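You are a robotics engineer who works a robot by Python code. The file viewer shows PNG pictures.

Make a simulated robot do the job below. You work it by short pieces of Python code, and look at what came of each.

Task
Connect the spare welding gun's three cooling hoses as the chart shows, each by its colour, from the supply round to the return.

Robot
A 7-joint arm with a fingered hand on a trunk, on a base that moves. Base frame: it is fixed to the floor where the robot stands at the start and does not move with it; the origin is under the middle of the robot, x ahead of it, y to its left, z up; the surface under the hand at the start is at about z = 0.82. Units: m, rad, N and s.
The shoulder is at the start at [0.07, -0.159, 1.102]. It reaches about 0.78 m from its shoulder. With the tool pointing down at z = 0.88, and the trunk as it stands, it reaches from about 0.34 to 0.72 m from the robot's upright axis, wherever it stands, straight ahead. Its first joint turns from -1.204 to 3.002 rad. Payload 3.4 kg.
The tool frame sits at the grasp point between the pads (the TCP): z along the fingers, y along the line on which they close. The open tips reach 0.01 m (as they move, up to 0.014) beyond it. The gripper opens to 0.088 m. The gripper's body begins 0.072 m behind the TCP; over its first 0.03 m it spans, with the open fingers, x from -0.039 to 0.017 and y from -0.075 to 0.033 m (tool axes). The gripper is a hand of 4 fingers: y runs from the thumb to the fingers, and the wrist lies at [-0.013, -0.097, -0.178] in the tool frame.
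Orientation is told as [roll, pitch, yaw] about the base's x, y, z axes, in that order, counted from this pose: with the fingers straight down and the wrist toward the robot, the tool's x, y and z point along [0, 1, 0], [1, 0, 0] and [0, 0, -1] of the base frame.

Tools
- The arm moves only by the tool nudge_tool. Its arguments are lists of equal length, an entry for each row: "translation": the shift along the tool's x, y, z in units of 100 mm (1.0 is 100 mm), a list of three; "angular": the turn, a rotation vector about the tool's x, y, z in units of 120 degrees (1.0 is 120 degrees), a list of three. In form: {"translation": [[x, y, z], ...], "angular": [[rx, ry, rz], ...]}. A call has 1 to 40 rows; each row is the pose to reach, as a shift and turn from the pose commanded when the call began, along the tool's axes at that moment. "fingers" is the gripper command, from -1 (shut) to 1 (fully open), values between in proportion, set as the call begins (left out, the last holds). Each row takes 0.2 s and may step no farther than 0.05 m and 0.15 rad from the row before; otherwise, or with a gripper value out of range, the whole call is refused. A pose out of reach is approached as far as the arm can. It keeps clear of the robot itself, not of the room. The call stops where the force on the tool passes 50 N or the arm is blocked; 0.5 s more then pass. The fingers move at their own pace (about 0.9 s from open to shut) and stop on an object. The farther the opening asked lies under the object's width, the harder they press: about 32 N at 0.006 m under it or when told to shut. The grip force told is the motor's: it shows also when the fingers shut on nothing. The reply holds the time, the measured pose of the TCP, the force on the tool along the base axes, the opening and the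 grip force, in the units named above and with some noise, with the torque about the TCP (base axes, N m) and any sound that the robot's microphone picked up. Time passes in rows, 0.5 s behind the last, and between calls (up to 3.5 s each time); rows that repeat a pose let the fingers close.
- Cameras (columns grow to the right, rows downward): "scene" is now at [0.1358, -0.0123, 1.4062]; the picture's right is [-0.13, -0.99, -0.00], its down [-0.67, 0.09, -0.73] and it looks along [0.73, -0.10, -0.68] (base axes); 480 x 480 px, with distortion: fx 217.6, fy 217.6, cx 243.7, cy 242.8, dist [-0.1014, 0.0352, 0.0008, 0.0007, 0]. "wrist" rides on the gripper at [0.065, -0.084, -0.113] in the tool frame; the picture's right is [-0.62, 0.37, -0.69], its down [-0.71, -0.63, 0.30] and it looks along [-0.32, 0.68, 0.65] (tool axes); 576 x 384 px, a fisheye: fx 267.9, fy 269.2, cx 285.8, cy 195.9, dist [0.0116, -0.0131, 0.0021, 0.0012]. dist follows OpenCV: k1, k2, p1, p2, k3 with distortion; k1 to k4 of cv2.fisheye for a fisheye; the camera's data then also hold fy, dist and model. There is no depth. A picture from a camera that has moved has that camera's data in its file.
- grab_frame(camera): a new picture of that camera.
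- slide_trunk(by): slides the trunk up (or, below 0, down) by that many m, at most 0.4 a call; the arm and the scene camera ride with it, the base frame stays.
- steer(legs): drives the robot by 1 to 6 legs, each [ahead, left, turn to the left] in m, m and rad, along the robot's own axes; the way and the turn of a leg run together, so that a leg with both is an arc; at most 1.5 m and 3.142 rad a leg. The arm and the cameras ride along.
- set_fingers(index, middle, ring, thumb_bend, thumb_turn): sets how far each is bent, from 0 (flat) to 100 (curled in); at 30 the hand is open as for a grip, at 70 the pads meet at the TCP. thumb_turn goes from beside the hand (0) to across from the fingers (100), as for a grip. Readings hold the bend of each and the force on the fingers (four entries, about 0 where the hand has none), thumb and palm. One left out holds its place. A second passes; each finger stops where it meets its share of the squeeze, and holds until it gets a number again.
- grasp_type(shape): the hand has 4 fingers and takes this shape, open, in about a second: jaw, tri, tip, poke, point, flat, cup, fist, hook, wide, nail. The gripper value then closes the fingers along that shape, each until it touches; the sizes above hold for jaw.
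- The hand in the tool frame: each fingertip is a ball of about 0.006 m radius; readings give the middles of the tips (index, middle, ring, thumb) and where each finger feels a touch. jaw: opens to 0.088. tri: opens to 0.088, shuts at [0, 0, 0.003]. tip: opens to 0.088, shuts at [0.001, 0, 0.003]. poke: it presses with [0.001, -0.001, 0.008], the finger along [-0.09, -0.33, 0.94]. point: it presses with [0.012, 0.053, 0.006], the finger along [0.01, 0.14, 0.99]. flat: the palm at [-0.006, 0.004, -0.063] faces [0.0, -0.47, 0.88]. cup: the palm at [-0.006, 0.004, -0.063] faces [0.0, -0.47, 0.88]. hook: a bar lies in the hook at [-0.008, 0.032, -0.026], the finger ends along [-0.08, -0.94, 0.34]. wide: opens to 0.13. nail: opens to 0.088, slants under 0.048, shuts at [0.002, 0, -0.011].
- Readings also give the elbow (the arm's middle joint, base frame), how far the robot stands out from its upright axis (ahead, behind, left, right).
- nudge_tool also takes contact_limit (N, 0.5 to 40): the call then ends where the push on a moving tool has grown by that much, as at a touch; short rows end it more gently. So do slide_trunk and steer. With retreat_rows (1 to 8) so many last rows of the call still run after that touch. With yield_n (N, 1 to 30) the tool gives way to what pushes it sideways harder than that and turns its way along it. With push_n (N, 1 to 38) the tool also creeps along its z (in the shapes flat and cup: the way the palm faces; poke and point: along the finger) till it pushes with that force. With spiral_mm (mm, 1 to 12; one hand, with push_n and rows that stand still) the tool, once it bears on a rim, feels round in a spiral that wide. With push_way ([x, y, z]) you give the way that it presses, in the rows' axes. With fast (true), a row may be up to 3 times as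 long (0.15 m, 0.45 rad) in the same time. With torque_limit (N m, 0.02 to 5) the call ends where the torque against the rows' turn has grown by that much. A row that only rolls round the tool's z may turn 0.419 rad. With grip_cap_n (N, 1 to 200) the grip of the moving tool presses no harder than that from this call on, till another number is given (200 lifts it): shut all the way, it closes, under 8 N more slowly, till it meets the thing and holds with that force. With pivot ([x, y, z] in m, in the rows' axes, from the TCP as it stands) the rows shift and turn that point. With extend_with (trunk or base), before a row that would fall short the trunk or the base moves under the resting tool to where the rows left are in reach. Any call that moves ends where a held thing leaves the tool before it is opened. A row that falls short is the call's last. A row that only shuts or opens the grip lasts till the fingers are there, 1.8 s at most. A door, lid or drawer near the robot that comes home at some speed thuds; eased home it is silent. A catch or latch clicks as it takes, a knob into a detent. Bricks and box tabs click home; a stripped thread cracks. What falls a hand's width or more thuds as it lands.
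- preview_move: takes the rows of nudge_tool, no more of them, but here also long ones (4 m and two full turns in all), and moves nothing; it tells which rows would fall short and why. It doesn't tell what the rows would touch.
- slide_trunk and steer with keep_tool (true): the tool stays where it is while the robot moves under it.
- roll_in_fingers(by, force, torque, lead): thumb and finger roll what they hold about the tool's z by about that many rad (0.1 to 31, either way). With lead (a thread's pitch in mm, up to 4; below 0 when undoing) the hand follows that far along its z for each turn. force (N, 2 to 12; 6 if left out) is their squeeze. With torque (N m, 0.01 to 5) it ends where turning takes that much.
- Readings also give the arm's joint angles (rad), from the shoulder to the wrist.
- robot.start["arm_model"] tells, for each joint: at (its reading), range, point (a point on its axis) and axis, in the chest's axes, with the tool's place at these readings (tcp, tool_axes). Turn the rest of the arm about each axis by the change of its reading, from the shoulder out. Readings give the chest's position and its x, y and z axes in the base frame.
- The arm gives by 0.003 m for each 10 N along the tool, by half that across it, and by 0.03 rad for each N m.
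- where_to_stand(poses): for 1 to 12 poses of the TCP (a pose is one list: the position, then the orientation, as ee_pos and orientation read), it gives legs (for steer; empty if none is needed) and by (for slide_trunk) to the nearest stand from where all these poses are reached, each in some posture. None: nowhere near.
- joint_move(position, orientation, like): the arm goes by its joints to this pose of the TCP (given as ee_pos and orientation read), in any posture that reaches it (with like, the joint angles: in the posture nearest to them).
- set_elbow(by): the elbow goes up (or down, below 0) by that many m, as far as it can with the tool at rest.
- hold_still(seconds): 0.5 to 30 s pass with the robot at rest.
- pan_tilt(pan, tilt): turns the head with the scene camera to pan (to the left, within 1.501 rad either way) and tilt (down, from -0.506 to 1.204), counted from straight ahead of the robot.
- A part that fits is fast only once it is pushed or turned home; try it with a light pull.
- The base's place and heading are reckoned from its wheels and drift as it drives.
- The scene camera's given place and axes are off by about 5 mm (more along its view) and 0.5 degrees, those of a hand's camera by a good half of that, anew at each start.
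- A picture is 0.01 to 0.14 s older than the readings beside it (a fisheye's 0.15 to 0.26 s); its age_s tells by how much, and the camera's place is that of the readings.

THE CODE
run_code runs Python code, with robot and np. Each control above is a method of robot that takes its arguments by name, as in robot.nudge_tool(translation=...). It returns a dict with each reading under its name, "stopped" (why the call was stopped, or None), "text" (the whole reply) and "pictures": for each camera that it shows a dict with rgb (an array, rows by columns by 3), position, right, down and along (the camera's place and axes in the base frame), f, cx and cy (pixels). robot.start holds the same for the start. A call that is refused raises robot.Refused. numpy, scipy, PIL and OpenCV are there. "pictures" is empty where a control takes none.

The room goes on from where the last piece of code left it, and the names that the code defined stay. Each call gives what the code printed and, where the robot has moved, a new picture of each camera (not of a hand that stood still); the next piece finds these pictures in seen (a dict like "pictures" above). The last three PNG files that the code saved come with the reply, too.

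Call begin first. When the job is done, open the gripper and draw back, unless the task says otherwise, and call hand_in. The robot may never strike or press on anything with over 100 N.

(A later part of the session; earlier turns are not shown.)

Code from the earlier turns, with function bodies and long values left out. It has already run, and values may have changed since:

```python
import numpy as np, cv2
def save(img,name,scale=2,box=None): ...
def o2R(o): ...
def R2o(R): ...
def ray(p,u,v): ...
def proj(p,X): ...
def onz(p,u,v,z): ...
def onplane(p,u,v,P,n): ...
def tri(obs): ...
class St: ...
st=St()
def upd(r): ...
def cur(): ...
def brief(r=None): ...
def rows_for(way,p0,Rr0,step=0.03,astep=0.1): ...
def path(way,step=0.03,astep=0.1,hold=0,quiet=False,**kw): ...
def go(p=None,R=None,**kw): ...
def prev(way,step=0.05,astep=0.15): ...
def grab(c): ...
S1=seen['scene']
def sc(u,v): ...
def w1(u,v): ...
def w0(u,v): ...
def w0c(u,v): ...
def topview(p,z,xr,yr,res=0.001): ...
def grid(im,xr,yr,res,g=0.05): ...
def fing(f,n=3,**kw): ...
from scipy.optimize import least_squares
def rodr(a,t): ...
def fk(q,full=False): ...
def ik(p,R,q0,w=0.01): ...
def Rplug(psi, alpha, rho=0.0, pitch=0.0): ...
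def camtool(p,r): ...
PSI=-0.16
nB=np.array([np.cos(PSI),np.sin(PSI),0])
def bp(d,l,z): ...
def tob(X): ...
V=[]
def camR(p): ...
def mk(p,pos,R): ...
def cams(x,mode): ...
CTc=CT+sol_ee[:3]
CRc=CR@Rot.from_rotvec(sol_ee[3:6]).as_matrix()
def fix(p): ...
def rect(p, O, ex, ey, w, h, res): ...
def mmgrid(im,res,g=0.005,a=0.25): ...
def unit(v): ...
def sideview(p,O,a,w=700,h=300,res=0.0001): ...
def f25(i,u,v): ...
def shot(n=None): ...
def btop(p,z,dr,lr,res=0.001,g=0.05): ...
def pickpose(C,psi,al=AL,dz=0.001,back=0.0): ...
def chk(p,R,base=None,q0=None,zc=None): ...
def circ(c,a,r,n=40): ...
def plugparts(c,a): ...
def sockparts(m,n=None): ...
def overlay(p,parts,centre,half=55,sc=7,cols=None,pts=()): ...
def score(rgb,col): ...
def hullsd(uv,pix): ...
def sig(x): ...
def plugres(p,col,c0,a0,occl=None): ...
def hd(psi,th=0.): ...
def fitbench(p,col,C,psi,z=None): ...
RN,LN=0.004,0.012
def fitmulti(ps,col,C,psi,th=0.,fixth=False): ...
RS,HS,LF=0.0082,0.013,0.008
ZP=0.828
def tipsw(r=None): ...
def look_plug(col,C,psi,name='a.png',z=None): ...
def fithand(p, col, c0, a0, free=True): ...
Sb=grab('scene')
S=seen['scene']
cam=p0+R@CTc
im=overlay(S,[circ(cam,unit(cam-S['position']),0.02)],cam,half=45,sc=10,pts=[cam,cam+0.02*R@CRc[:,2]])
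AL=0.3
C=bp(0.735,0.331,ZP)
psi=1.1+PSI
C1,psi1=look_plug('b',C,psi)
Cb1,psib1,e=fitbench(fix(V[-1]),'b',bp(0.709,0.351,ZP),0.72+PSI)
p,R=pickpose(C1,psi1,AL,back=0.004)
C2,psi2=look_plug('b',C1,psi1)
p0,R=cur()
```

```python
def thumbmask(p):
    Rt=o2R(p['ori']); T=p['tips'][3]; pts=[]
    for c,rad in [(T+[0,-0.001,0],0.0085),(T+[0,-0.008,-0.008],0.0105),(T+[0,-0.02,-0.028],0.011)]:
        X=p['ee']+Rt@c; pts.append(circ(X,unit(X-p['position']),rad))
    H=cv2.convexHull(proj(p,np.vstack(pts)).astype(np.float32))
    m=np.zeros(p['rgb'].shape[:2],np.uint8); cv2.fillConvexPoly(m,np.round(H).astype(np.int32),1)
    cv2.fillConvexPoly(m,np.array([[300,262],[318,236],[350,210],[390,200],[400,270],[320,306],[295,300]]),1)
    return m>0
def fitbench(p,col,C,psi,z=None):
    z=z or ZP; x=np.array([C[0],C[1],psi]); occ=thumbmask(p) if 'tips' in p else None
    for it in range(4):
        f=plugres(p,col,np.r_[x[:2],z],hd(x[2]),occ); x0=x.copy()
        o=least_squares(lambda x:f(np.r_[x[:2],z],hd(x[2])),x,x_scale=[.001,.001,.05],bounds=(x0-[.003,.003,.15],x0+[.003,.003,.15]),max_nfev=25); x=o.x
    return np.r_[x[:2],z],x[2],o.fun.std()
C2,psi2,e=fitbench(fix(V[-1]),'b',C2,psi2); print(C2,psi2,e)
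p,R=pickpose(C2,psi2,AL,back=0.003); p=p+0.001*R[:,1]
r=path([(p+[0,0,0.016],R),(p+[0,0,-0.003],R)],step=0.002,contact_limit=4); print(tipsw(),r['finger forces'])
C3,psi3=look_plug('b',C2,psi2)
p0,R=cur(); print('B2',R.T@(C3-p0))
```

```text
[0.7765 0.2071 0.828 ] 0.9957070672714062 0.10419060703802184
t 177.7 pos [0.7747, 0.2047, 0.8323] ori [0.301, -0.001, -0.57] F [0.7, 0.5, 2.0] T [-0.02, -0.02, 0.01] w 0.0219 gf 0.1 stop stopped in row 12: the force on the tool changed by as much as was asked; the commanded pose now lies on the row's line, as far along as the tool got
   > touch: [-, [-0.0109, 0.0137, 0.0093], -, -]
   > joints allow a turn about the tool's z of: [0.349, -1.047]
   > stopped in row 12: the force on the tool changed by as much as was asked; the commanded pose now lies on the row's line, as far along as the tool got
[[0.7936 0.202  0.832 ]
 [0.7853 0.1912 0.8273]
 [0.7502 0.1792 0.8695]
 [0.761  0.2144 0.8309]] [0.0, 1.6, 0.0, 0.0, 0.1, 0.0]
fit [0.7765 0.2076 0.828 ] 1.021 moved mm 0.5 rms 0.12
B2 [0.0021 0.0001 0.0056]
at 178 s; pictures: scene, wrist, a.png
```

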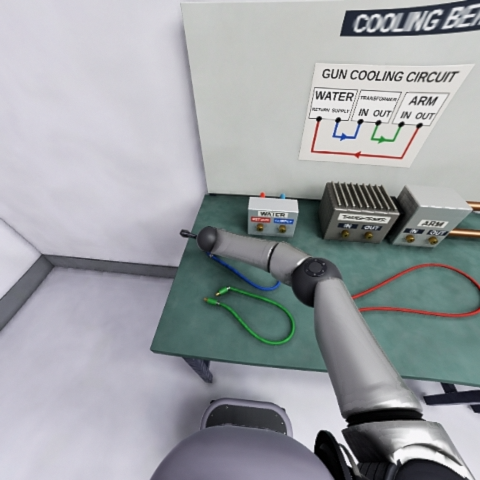

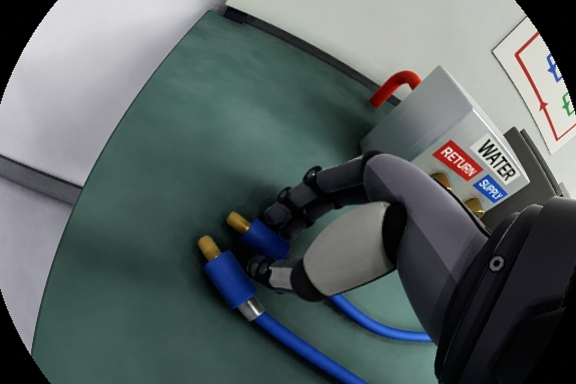

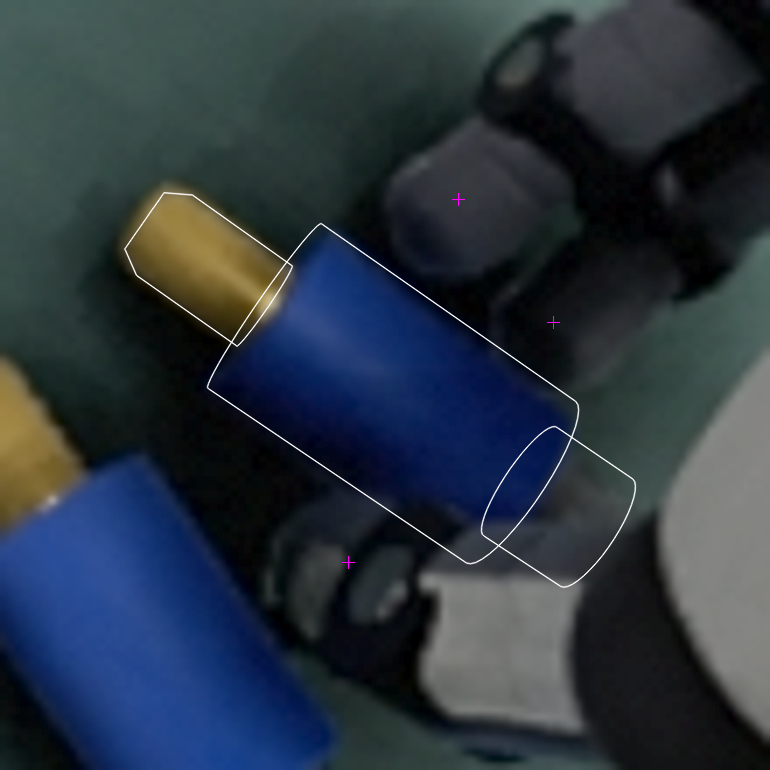

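```python
def touch(r=None):
    r=r or st.r; return r.get('touch')
def inhand(p,col,x0,sy=0.0004,syaw=0.03):
    # x = centre (3), yaw and pitch of the axis in the tool frame (pitch toward +z)
    Rt=o2R(p['ori']); P0=p['ee']; x=np.array(x0,float); occ=thumbmask(p)
    for it in range(3):
        f=plugres(p,col,P0+Rt@x[:3],Rt@hd(x[3],x[4]),occ)
        o=least_squares(lambda x:np.r_[f(P0+Rt@x[:3],Rt@hd(x[3],x[4])),(x[1]-x0[1])/sy,(x[3]-x0[3])/syaw],x,x_scale=[.001,.001,.001,.05,.05],max_nfev=20); x=o.x
    tip=x[:3]+(HS+LN)*hd(x[3],x[4])
    print('in hand',x,'tip',tip,'rms',round(o.fun.std(),3))
    return x
def handover(p,x,**k):
    Rt=o2R(p['ori']); c=p['ee']+Rt@x[:3]; return overlay(p,plugparts(c,Rt@hd(x[3],x[4])),c,**k)
r=fing(-1,6,grip_cap_n=6); brief()
r=fing(-1,3,grip_cap_n=25); brief()
pa=shot(); x0=[0.002,-0.0004,0.0056,0,AL]; xa=inhand(pa,'b',x0)
p0,R=cur(); r=go(p0+[0,0,0.04],R,step=0.008)
pb=shot(); xb=inhand(pb,'b',x0)
save(np.hstack([handover(pa,xa),handover(pb,xb)]),'a.png',1)
```

```text
t 179.8 pos [0.7747, 0.2044, 0.8324] ori [0.301, -0.001, -0.57] F [0.9, -0.6, 1.5] T [0.0, -0.01, -0.01] w 0.0136 gf 3.9 stop None
   > mean force: [0.05, -0.04, 1.84]
   > touch: [[0.0064, 0.0077, 0.0043], [-0.0059, 0.0082, 0.0035], -, [-0.0009, -0.0086, 0.0028]]
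   > joints allow a turn about the tool's z of: [0.349, -1.047]
t 180.9 pos [0.7747, 0.2046, 0.8325] ori [0.301, -0.001, -0.57] F [-0.2, 0.4, 2.1] T [0.03, -0.02, 0.0] w 0.0112 gf 17.6 stop None
   > mean force: [0.2, 0.11, 1.39]
   > touch: [[0.0071, 0.0081, 0.0049], [-0.0088, 0.0082, 0.0028], -, [0.0004, -0.0083, 0.0037]]
   > joints allow a turn about the tool's z of: [0.349, -1.047]
in hand [ 0.0032 -0.0005  0.0028  0.0051  0.3201] tip [ 0.027  -0.0004  0.0106] rms 0.112
t 182.8 pos [0.7732, 0.2038, 0.8526] ori [0.301, 0.001, -0.57] F [0.6, 0.1, -0.2] T [0.02, 0.0, -0.02] w 0.0001 gf 3.8 stop stopped in row 5: the held thing left the tool; the commanded pose is now the measured one
   > joints allow a turn about the tool's z of: [0.524, -1.047]
   > stopped in row 5: the held thing left the tool; the commanded pose is now the measured one
in hand [-0.0033 -0.0007  0.0213  0.0017  0.2309] tip [ 0.0211 -0.0006  0.027 ] rms 0.083
at 183 s; pictures: scene, wrist, a.png
```

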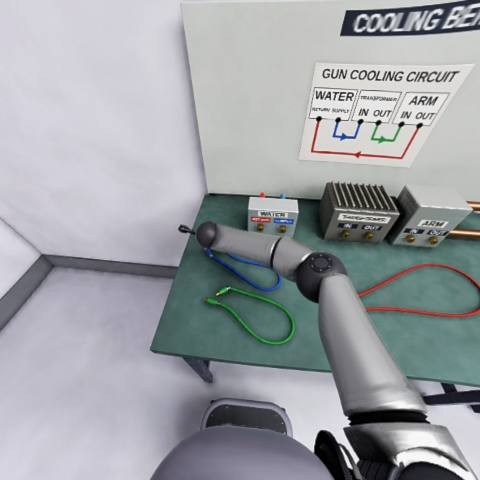

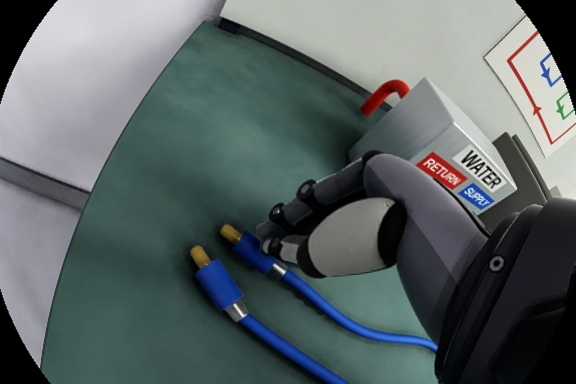

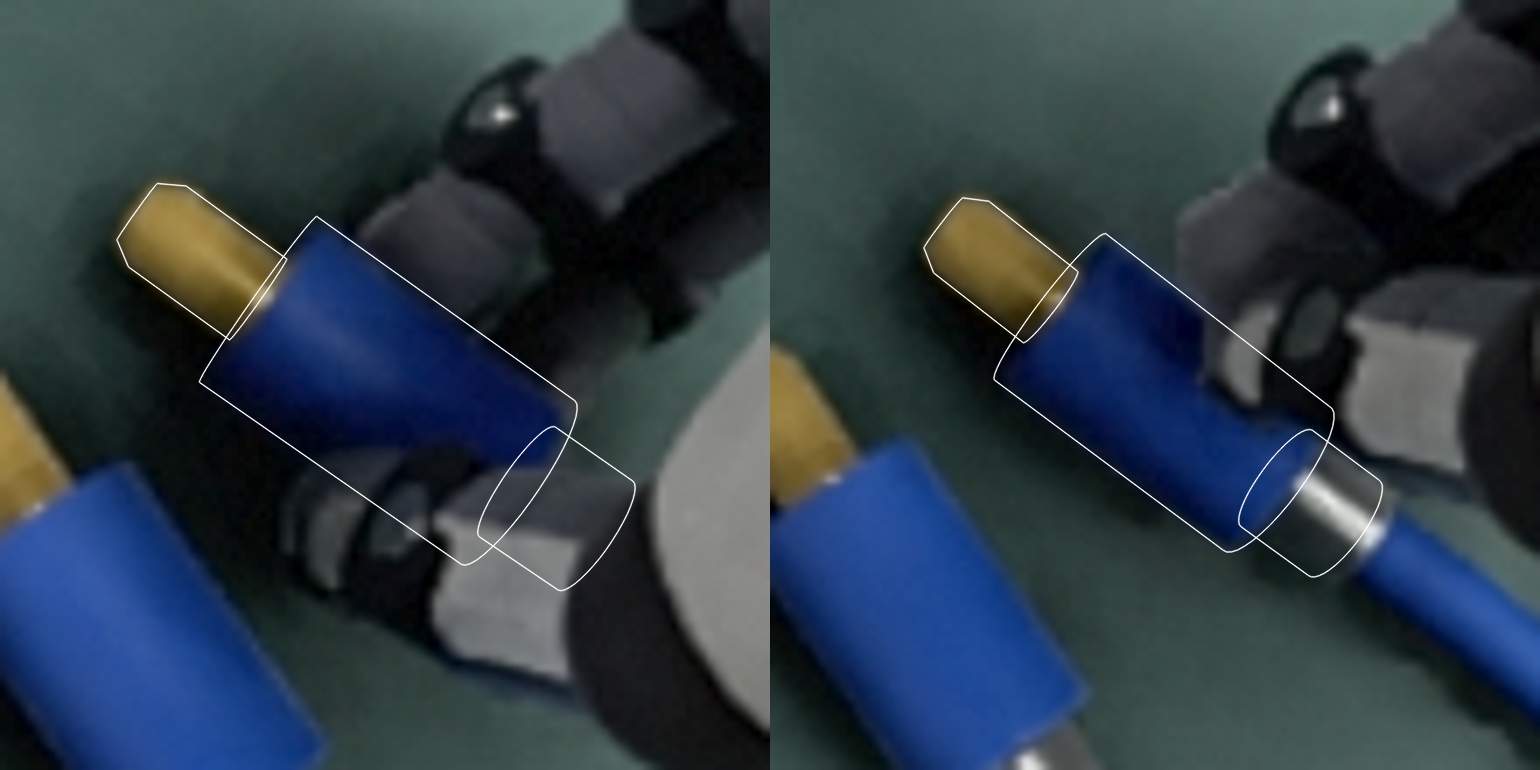

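```python
AL=0.17
def pickpose(C,psi,al=None,dz=0.0,back=0.0,rho=-0.03):
    al=AL if al is None else al
    R=Rplug(psi,al,rho); a=np.array([np.cos(psi),np.sin(psi),0])
    return np.array([C[0],C[1],C[2]+dz])-back*a-R@np.array([0,0,0.003]),R
p0,R=cur(); go(p0+[0,0,0.015],R,quiet=True)
fing(-0.52,4)
p,R=pickpose(C3,psi3,back=0.002)
go(p+[0,0,0.02],R,step=0.015)
C2,psi2=look_plug('b',C3,psi3)
p,R=pickpose(C2,psi2,back=0.002); p=p+0.0007*R[:,1]
r=path([(p+[0,0,0.016],R),(p+[0,0,-0.004],R)],step=0.002,contact_limit=6); print(tipsw(),r['finger forces'])
C3,psi3=look_plug('b',C2,psi2)
p0,R=cur(); print('B2',R.T@(C3-p0)); brief()
```

```text
t 187.1 pos [0.7767, 0.206, 0.8502] ori [0.172, -0.029, -0.552] F [0.4, 0.3, 0.0] T [0.03, 0.01, 0.03] w 0.0209 gf 0.1 stop None
   > joints allow a turn about the tool's z of: [0.175, -1.047]
fit [0.7768 0.2044 0.828 ] 0.993 moved mm 3.2 rms 0.11
t 190.4 pos [0.7766, 0.2025, 0.8298] ori [0.172, -0.027, -0.575] F [0.2, -0.2, 1.4] T [-0.02, -0.04, 0.03] w 0.021 gf 0.0 stop None
   > touch: [-, [-0.0111, 0.0148, 0.0096], -, -]
   > joints allow a turn about the tool's z of: [0.175, -1.047]
[[0.7937 0.1995 0.8279]
 [0.7864 0.1892 0.826 ]
 [0.7547 0.1825 0.8719]
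 [0.763  0.2123 0.8269]] [0.0, 1.8, 0.0, 0.0, 0.3, 0.1]
fit [0.7772 0.205  0.828 ] 1.011 moved mm 0.7 rms 0.13
B2 [ 0.0022 -0.0009  0.0024]
t 190.9 pos [0.7765, 0.2024, 0.83] ori [0.172, -0.029, -0.575] F [1.1, 0.1, 4.4] T [-0.04, -0.04, 0.0] w 0.021 gf 0.1 stop None
   > mean force: [0.64, -0.11, 2.74]
   > touch: [-, [-0.0104, 0.0147, 0.01], -, -]
at 191 s; pictures: scene, wrist, a.png
```

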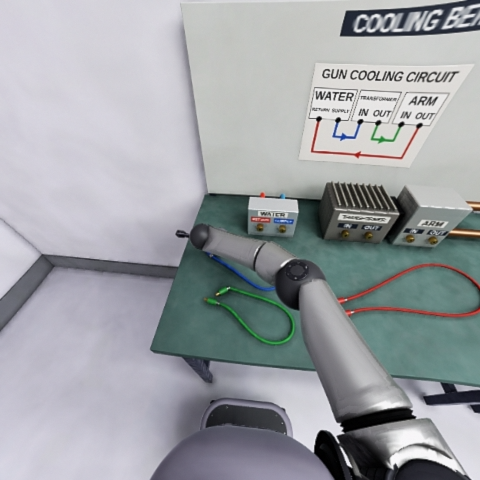

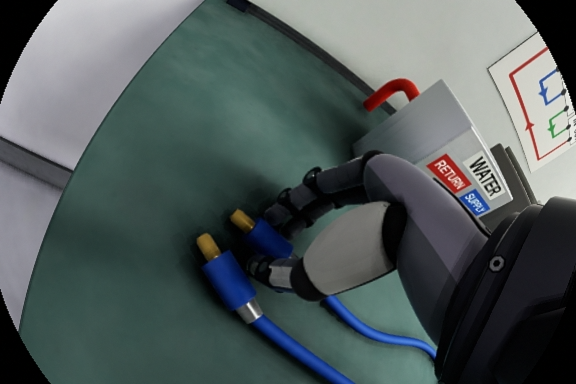

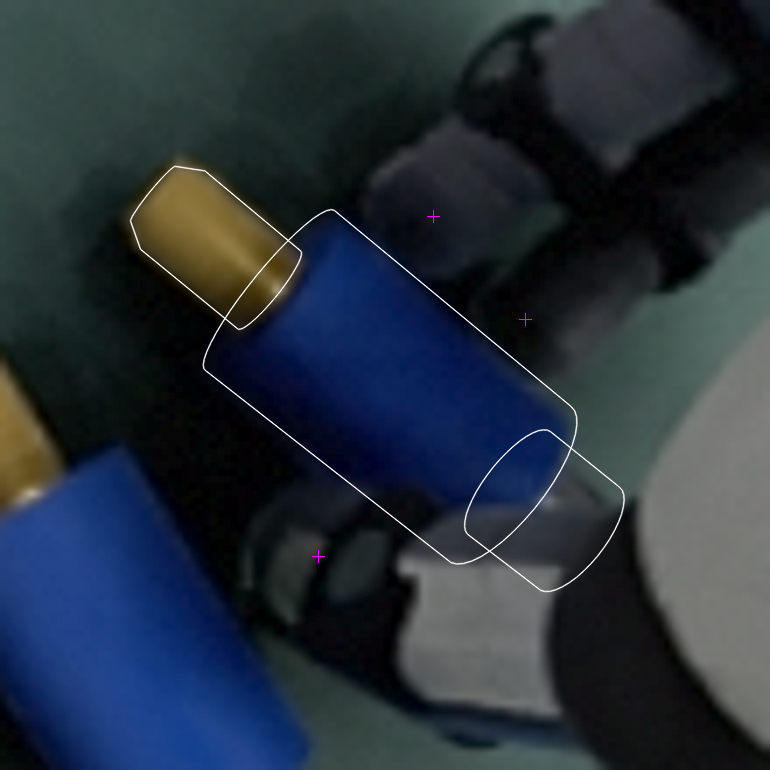

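```python
r=fing(-1,7,grip_cap_n=6); brief()
r=fing(-1,3,grip_cap_n=15); brief()
pa=shot(); x0=[0.002,-0.0004,0.003,0,AL]; xa=inhand(pa,'b',x0)
p0,R=cur(); r=go(p0+[0,0,0.04],R,step=0.004)
pb=shot(); xb=inhand(pb,'b',x0)
save(np.hstack([handover(pa,xa),handover(pb,xb)]),'a.png',1)
```

```text
t 192.9 pos [0.7767, 0.2025, 0.8299] ori [0.172, -0.029, -0.575] F [1.2, -0.5, 3.7] T [-0.05, -0.02, 0.04] w 0.0135 gf 5.8 stop None
   > mean force: [0.69, -0.32, 3.54]
   > touch: [[0.0076, 0.0078, 0.004], [-0.01, 0.009, 0.0057], -, [0.0003, -0.0091, 0.0027]]
   > joints allow a turn about the tool's z of: [0.175, -1.047]
t 193.6 pos [0.7764, 0.202, 0.8295] ori [0.174, -0.03, -0.578] F [0.8, -0.6, 2.9] T [-0.07, 0.01, 0.0] w 0.0128 gf 15.3 stop None
   > mean force: [0.83, 0.05, 2.74]
   > touch: [[0.0081, 0.0078, 0.0035], [-0.0085, 0.0088, 0.0046], -, [-0.0002, -0.0092, 0.0022]]
   > joints allow a turn about the tool's z of: [0.175, -1.047]
in hand [ 0.0031 -0.0004  0.0004 -0.0499  0.1848] tip [ 0.0276 -0.0016  0.005 ] rms 0.128
t 196.7 pos [0.7762, 0.2022, 0.8688] ori [0.174, -0.027, -0.577] F [0.1, -0.9, -0.1] T [0.0, 0.0, 0.02] w 0.0109 gf 10.2 stop None
   > touch: [[0.007, 0.0088, 0.0039], [-0.0086, 0.008, 0.0026], -, [0.0003, -0.0085, 0.0013]]
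   > joints allow a turn about the tool's z of: [0.349, -1.047]
in hand [ 0.0022 -0.0003  0.0016 -0.0246  0.1945] tip [ 0.0267 -0.0009  0.0064] rms 0.132
at 197 s; pictures: scene, wrist, a.png
```

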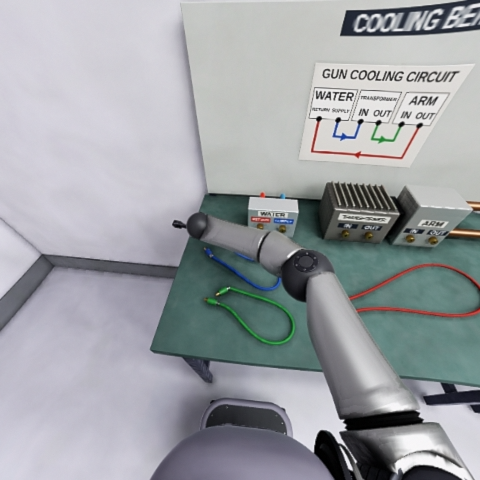

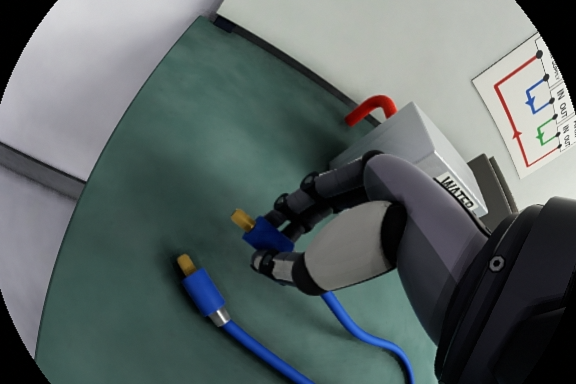

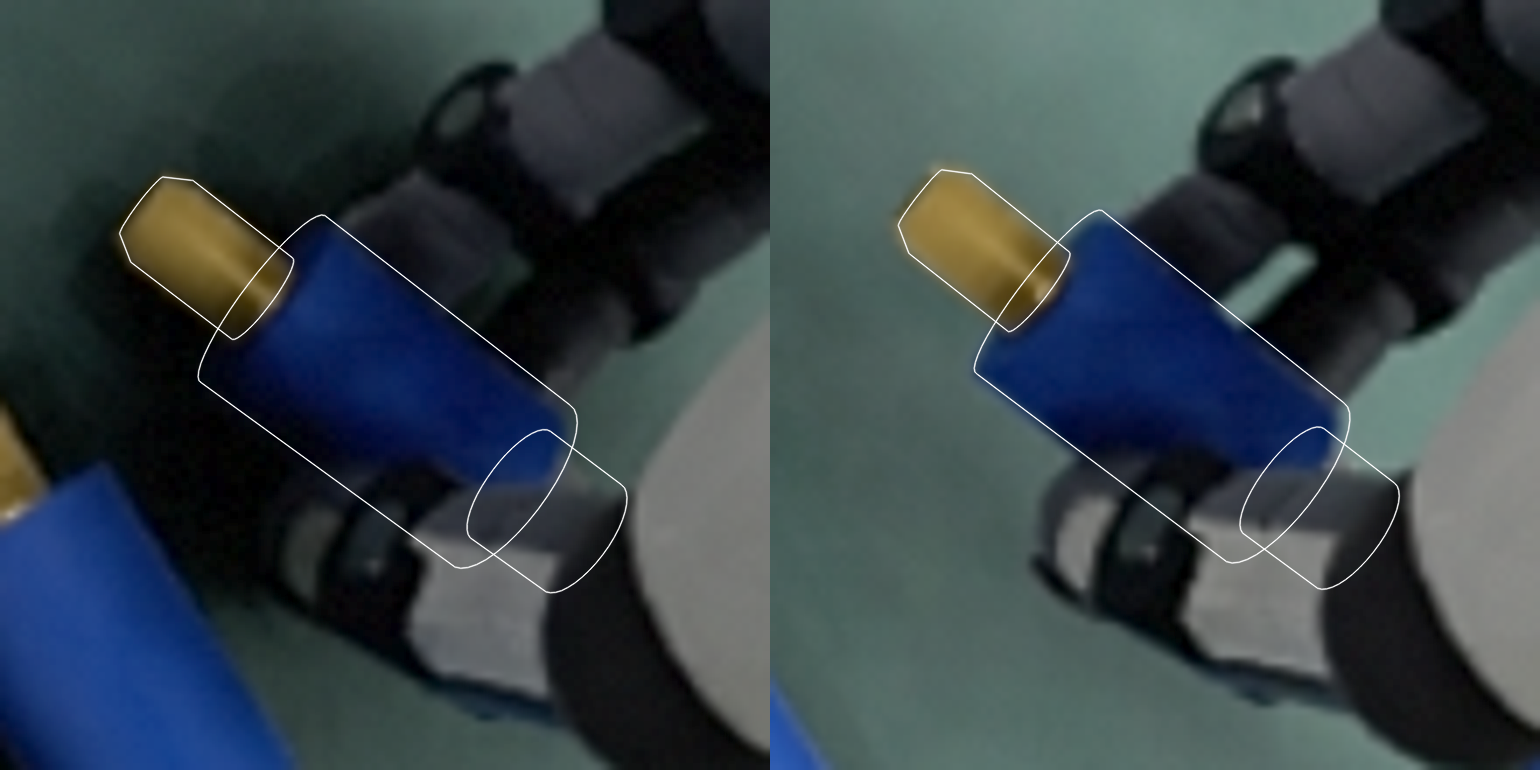

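```python
Rl=Rplug(0.15,AL,-0.03)
way=[(bp(0.71,0.29,0.90),Rplug(0.9,AL)),(bp(0.69,0.12,0.91),Rplug(0.5,AL)),(bp(0.69,-0.01,0.87),Rl),(bp(0.69,-0.01,0.84),Rl)]
prev(way)
r=path(way,step=0.012)
pa=shot(); xa=inhand(pa,'b',x0); save(handover(pa,xa),'a.png',1)
```

```text
every row is in reach
fingertips at the last pose, as now bent (base frame): [[0.689, -0.132, 0.84], [0.674, -0.134, 0.838], [0.649, -0.121, 0.893], [0.678, -0.108, 0.838]]
t 204.6 pos [0.6792, -0.1203, 0.8416] ori [0.168, -0.035, -1.416] F [0.3, -0.7, -0.1] T [-0.03, 0.01, 0.02] w 0.0118 gf 10.6 stop None
   > touch: [[0.0074, 0.0087, 0.0024], [-0.0083, 0.0075, 0.002], -, [0.0003, -0.0087, 0.0019]]
   > joints allow a turn about the tool's z of: [2.269, -4.189]
in hand [ 0.0021 -0.0005  0.0011 -0.0405  0.1862] tip [ 0.0267 -0.0015  0.0057] rms 0.181
at 205 s; pictures: scene, wrist, a.png
```

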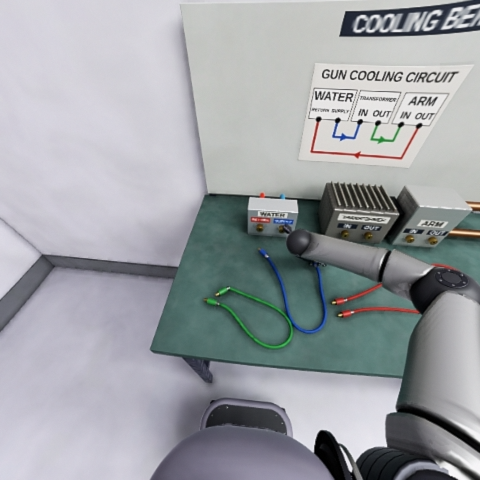

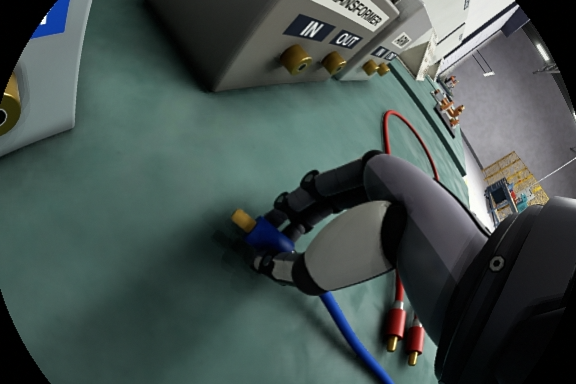

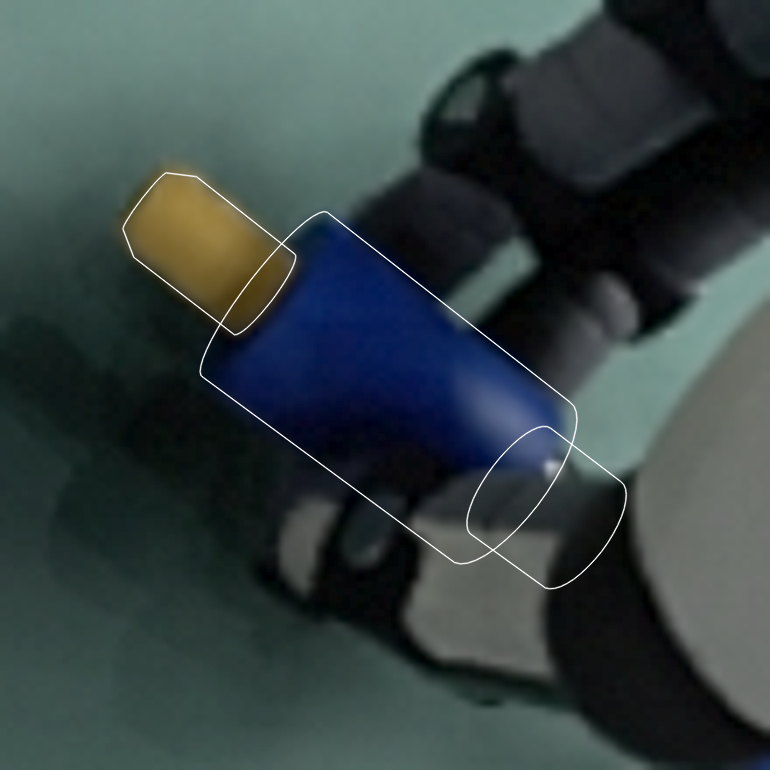

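```python
def setdown(z=0.8305):
    p0,R=cur(); r=go([p0[0],p0[1],z],R,step=0.002,contact_limit=6)
    r=fing(-0.4,4); p0,R=cur(); go(p0+[0,0,0.05],R,step=0.012,quiet=True)
setdown()
r=upd(robot.pan_tilt(pan=-0.2,tilt=0.85))
go(bp(0.50,-0.25,1.0),Rplug(1.3,0.1)); pa=shot()
S=grab('scene'); save(btop(S,0.824,(0.35,0.85),(-0.6,0.45),0.0008),'a.png',1); save(pa,'b.png',2)
```

```text
t 206.7 pos [0.6789, -0.1221, 0.8315] ori [0.168, -0.036, -1.417] F [-0.4, 0.3, -0.2] T [0.01, 0.02, -0.01] w 0.0115 gf 10.7 stop None
   > touch: [[0.0057, 0.0094, 0.0038], [-0.0076, 0.0076, 0.0016], -, [-0.0005, -0.0085, 0.0018]]
   > joints allow a turn about the tool's z of: [2.443, -4.189]
t 215.6 pos [0.4507, -0.3263, 1.0] ori [0.098, -0.009, -0.28] F [0.3, 0.1, -0.4] T [0.03, 0.01, -0.01] w 0.0285 gf 0.1 stop None
   > joints allow a turn about the tool's z of: [1.571, 0.0]
at 216 s; pictures: scene, wrist, a.png, b.png
```

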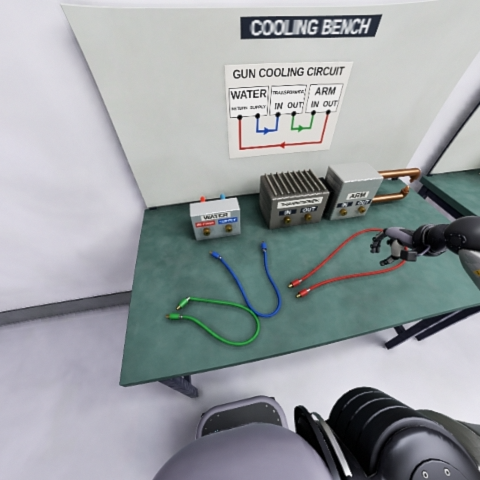

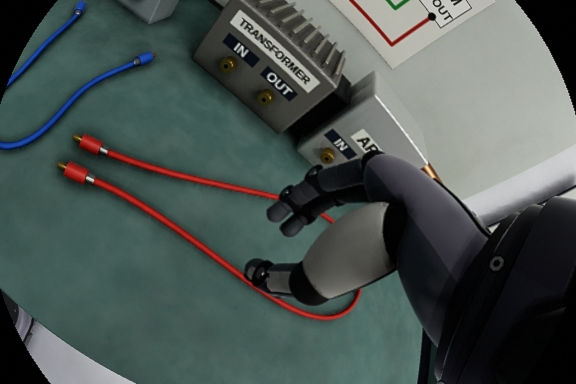

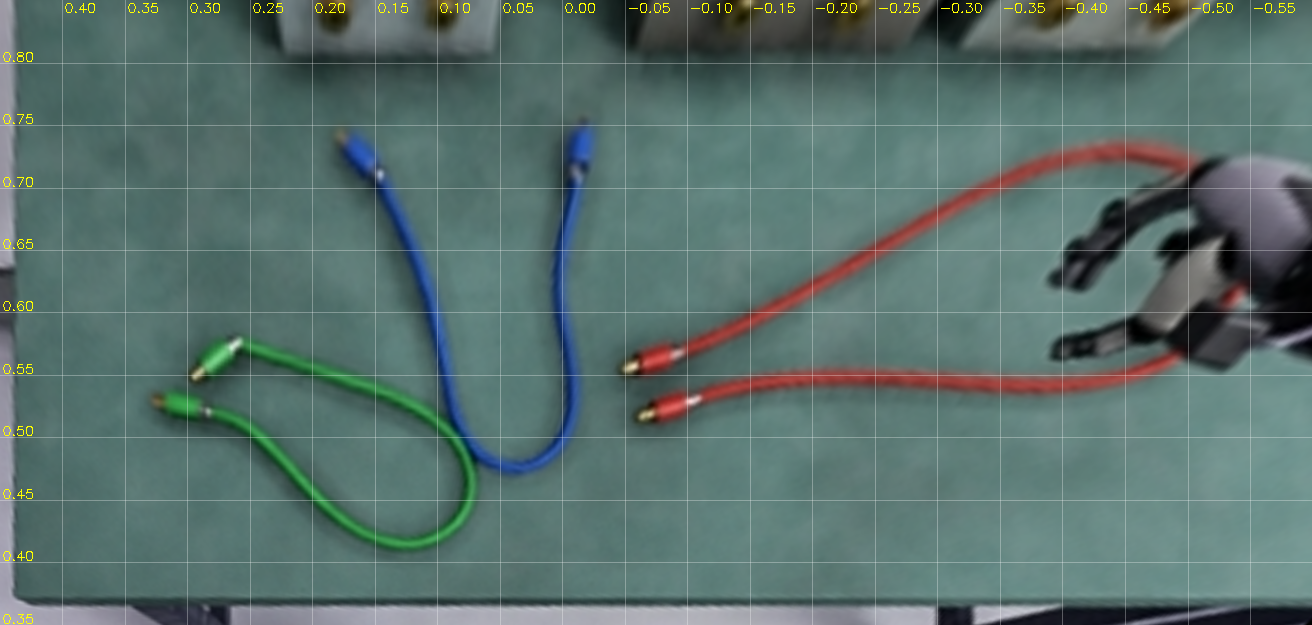

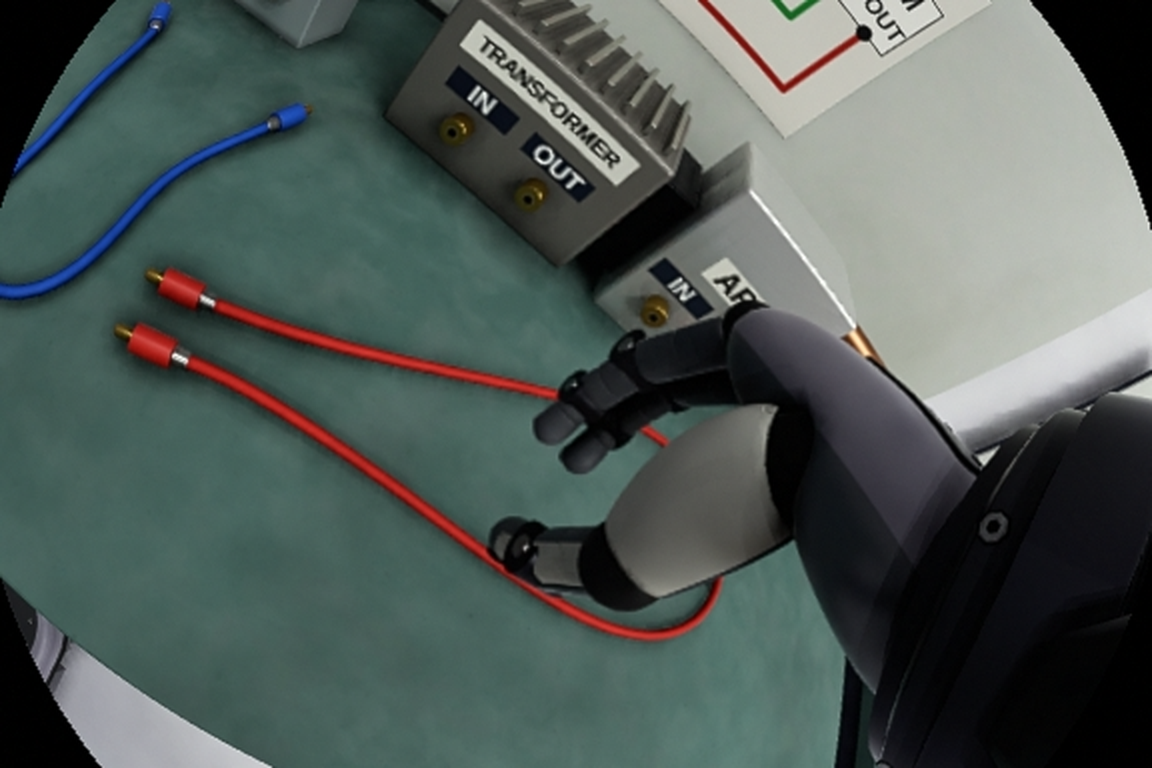

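```python
def hover(col,C,psi,h=0.05,f=-0.4,via=None):
    p,R=pickpose(C,psi)
    way=(via or [])+[(p+[0,0,h]-0.02*R[:,1],R)]
    path(way,fingers=f)
    C1,psi1=look_plug(col,C,psi)
    return C1,psi1
C=bp(0.725,0.165,ZP); psi=0.75+PSI
C1,psi1=hover('b',C,psi,via=[(bp(0.66,0.1,0.96),Rplug(0.7,AL))])
pa=fix(V[-1])
SOCK={'ret':bp(0.7949,0.1763,0.8678),'sup':bp(0.7940,0.0969,0.8678),'tin':bp(0.7950,-0.1253,0.8678),'tout':bp(0.795,-0.2082,0.8678)}
save(np.hstack([overlay(pa,sockparts(SOCK[k]),SOCK[k],half=40,sc=8) for k in('ret','sup')]),'b.png',1)
```

```text
t 220.7 pos [0.7322, 0.0685, 0.8815] ori [0.17, -0.023, -0.977] F [-0.1, -0.1, -0.6] T [-0.02, -0.03, -0.06] w 0.0285 gf 0.0 stop None
   > joints allow a turn about the tool's z of: [1.047, -1.396]
fit [0.7401 0.0391 0.828 ] 0.614 moved mm 8.5 rms 0.1
at 221 s; pictures: scene, wrist, a.png, b.png
```

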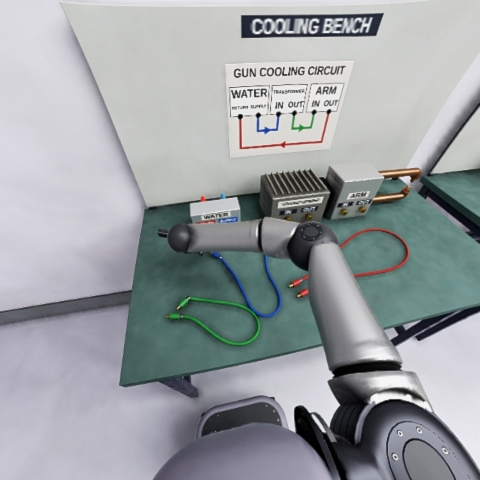

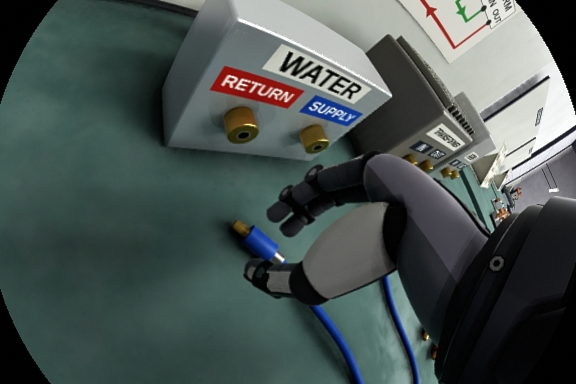

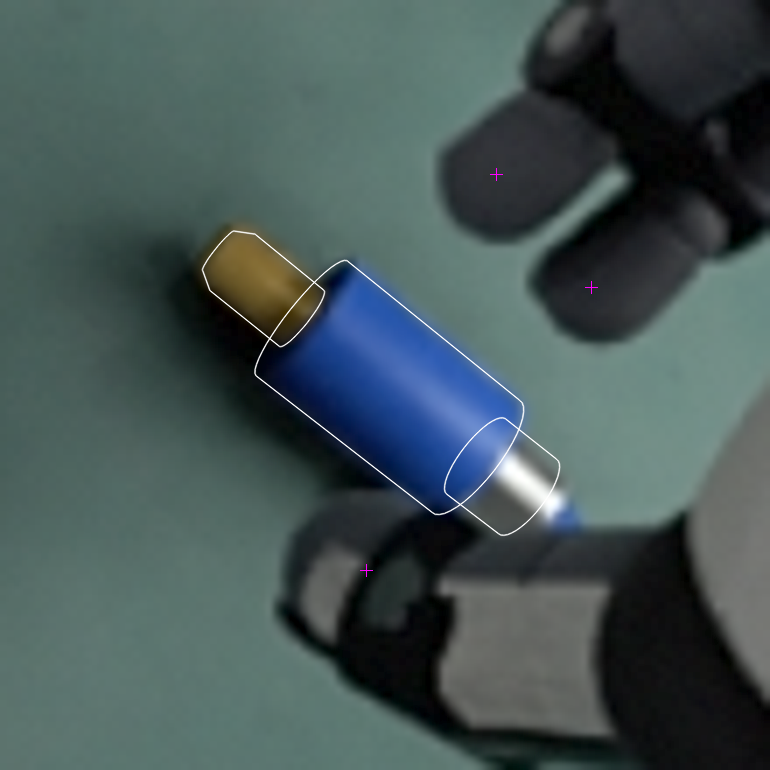

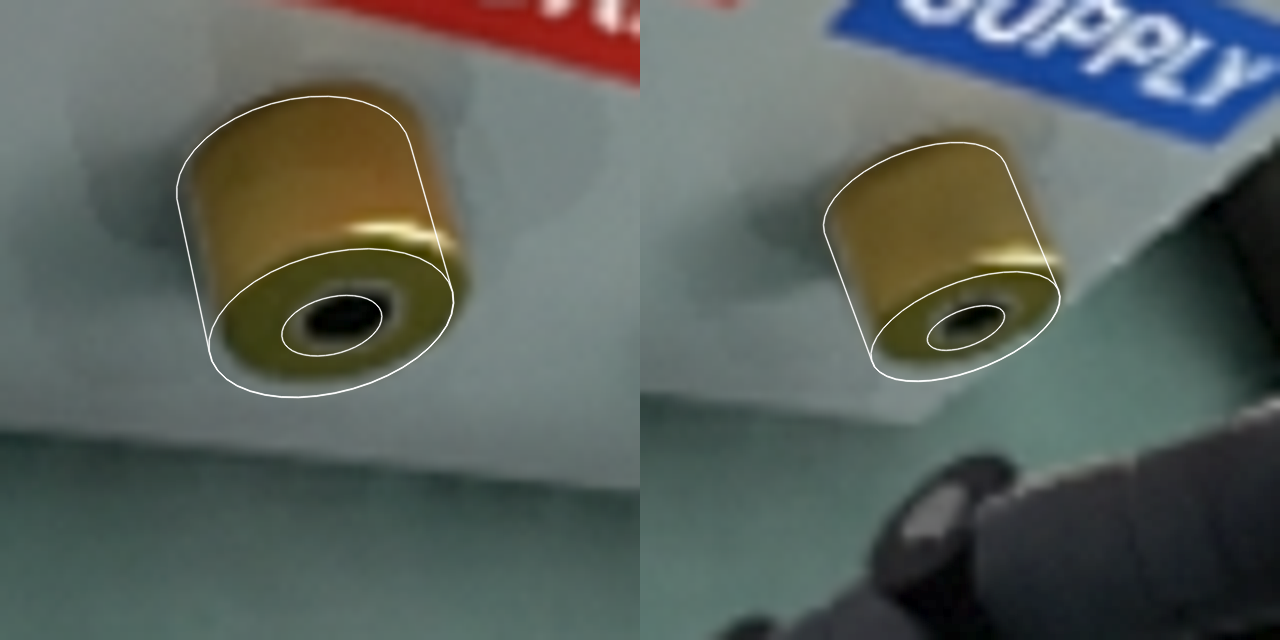

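```python
def descend(col,C1,psi1,back=0.002,dy=0.0):
    p,R=pickpose(C1,psi1,back=back)
    go(p+[0,0,0.02]+dy*R[:,1],R,step=0.015,quiet=True)
    C2,psi2=look_plug(col,C1,psi1)
    assert np.linalg.norm(C2-C1)<0.005 and abs(psi2-psi1)<0.15,'fit jumped'
    p,R=pickpose(C2,psi2,back=back); p=p+dy*R[:,1]
    r=path([(p+[0,0,0.016],R),(p+[0,0,-0.004],R)],step=0.002,contact_limit=6)
    C3,psi3=look_plug(col,C2,psi2)
    p0,R=cur(); print('plug in tool',R.T@(C3-p0),'dpsi',psi3-psi2); brief(); print(tipsw()[:,2])
    return C3,psi3
C3,psi3=descend('b',C1,psi1)
```

```text
fit [0.7388 0.0388 0.828 ] 0.606 moved mm 1.3 rms 0.1
t 226.3 pos [0.7374, 0.0366, 0.8298] ori [0.172, -0.032, -0.963] F [0.4, -0.5, 1.9] T [-0.01, -0.02, 0.02] w 0.0206 gf 12.8 stop stopped in row 13: the force on the tool changed by as much as was asked; the commanded pose now lies on the row's line, as far along as the tool got
   > touch: [[0.0073, 0.0099, 0.0021], [-0.0087, 0.0096, 0.0035], -, [-0.0005, -0.007, 0.0007]]
   > joints allow a turn about the tool's z of: [0.873, -2.793]
   > stopped in row 13: the force on the tool changed by as much as was asked; the commanded pose now lies on the row's line, as far along as the tool got
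fit [0.7392 0.0378 0.828 ] 0.656 moved mm 1.0 rms 0.17
plug in tool [0.0013 0.0022 0.0027] dpsi 0.05008345284086313
t 226.8 pos [0.7364, 0.0387, 0.8304] ori [0.173, -0.031, -0.959] F [-0.5, 0.0, 1.4] T [-0.03, -0.01, 0.0] w 0.02 gf 0.7 stop None
   > mean force: [-0.3, -0.42, 1.55]
   > touch: [-, [-0.0116, 0.0123, 0.0091], -, -]
[0.8291 0.8266 0.8789 0.828 ]
at 227 s; pictures: scene, wrist, a.png
```

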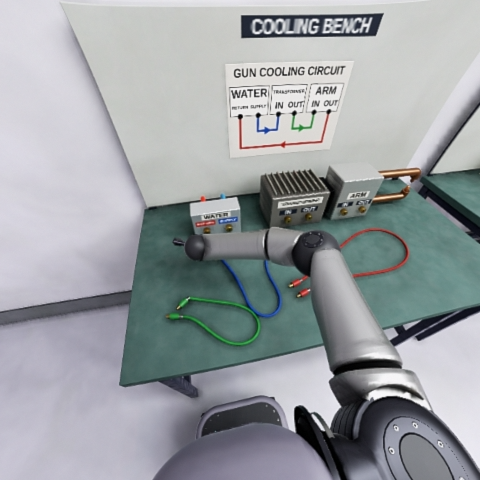

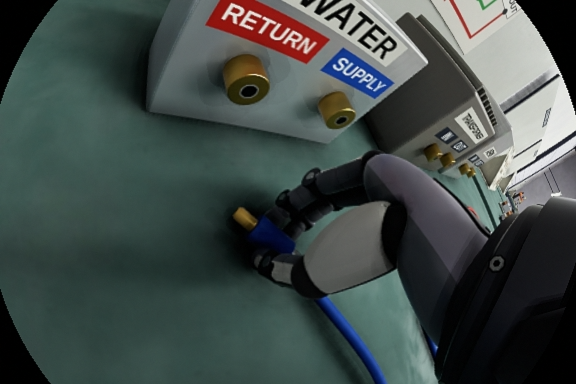

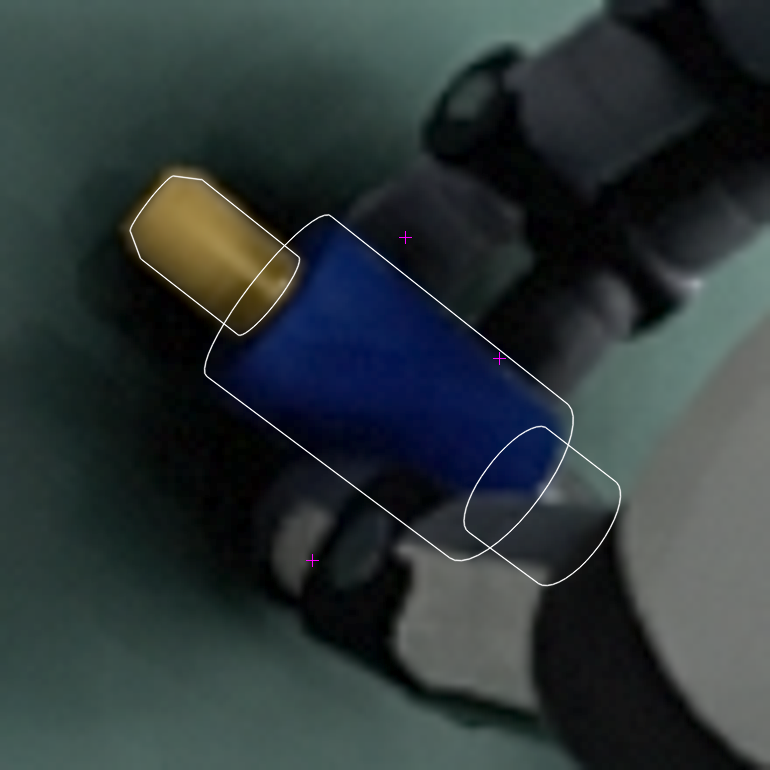

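```python
def touches(n=1):
    out=[]
    for i in range(n):
        r=upd(robot.hold_still(seconds=0.5)); t=r.get('touch')
        if t and all(isinstance(t[j],(list,tuple)) for j in (0,1,3)): out.append([t[0],t[1],t[3]])
    return np.mean(out,0) if out else None
def close_lift(col,cap=20,h=0.04):
    r=fing(-1,7,grip_cap_n=6)
    r=fing(-1,3,grip_cap_n=cap); brief()
    pa=shot(); p0,R=cur(); x0=[0.002,0.001,0.003,0,AL]; xa=inhand(pa,col,x0)
    print('  centre height on bench',(p0+R@xa[:3])[2])
    r=go(p0+[0,0,h],R,step=0.004)
    pb=shot(); xb=inhand(pb,col,x0)
    save(np.hstack([handover(pa,xa),handover(pb,xb)]),'a.png',1)
    return xb
xb=close_lift('b')
print(st.r.get('touch')); print(touches(4))
```

```text
t 229.8 pos [0.7364, 0.0384, 0.8303] ori [0.173, -0.031, -0.962] F [0.1, -0.9, 1.2] T [-0.03, -0.03, 0.01] w 0.0134 gf 13.6 stop None
   > mean force: [0.15, -0.59, 1.83]
   > touch: [[0.0079, 0.0095, 0.003], [-0.0081, 0.0091, 0.0034], -, [0.0001, -0.0082, 0.0017]]
   > joints allow a turn about the tool's z of: [0.873, -2.793]
in hand [ 0.002   0.0007  0.0021 -0.0451  0.1271] tip [ 0.0268 -0.0004  0.0053] rms 0.137
  centre height on bench 0.8285601331905991
t 232.7 pos [0.737, 0.0393, 0.8699] ori [0.173, -0.031, -0.962] F [0.7, 0.0, 0.0] T [0.02, 0.04, -0.04] w 0.0135 gf 14.3 stop None
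   > touch: [[0.0082, 0.0081, 0.0035], [-0.007, 0.0078, 0.0033], -, [0.0004, -0.008, 0.0024]]
   > joints allow a turn about the tool's z of: [1.047, -1.396]
in hand [ 0.0015  0.001   0.003  -0.0249  0.1683] tip [0.0261 0.0004 0.0072] rms 0.134
[[0.0079, 0.0081, 0.0032], [-0.0068, 0.0083, 0.0028], None, [-0.0005, -0.0078, 0.0021]]
[[ 0.008   0.008   0.0031]
 [-0.0068  0.0082  0.003 ]
 [ 0.     -0.0082  0.0024]]
at 235 s; pictures: scene, wrist, a.png
```

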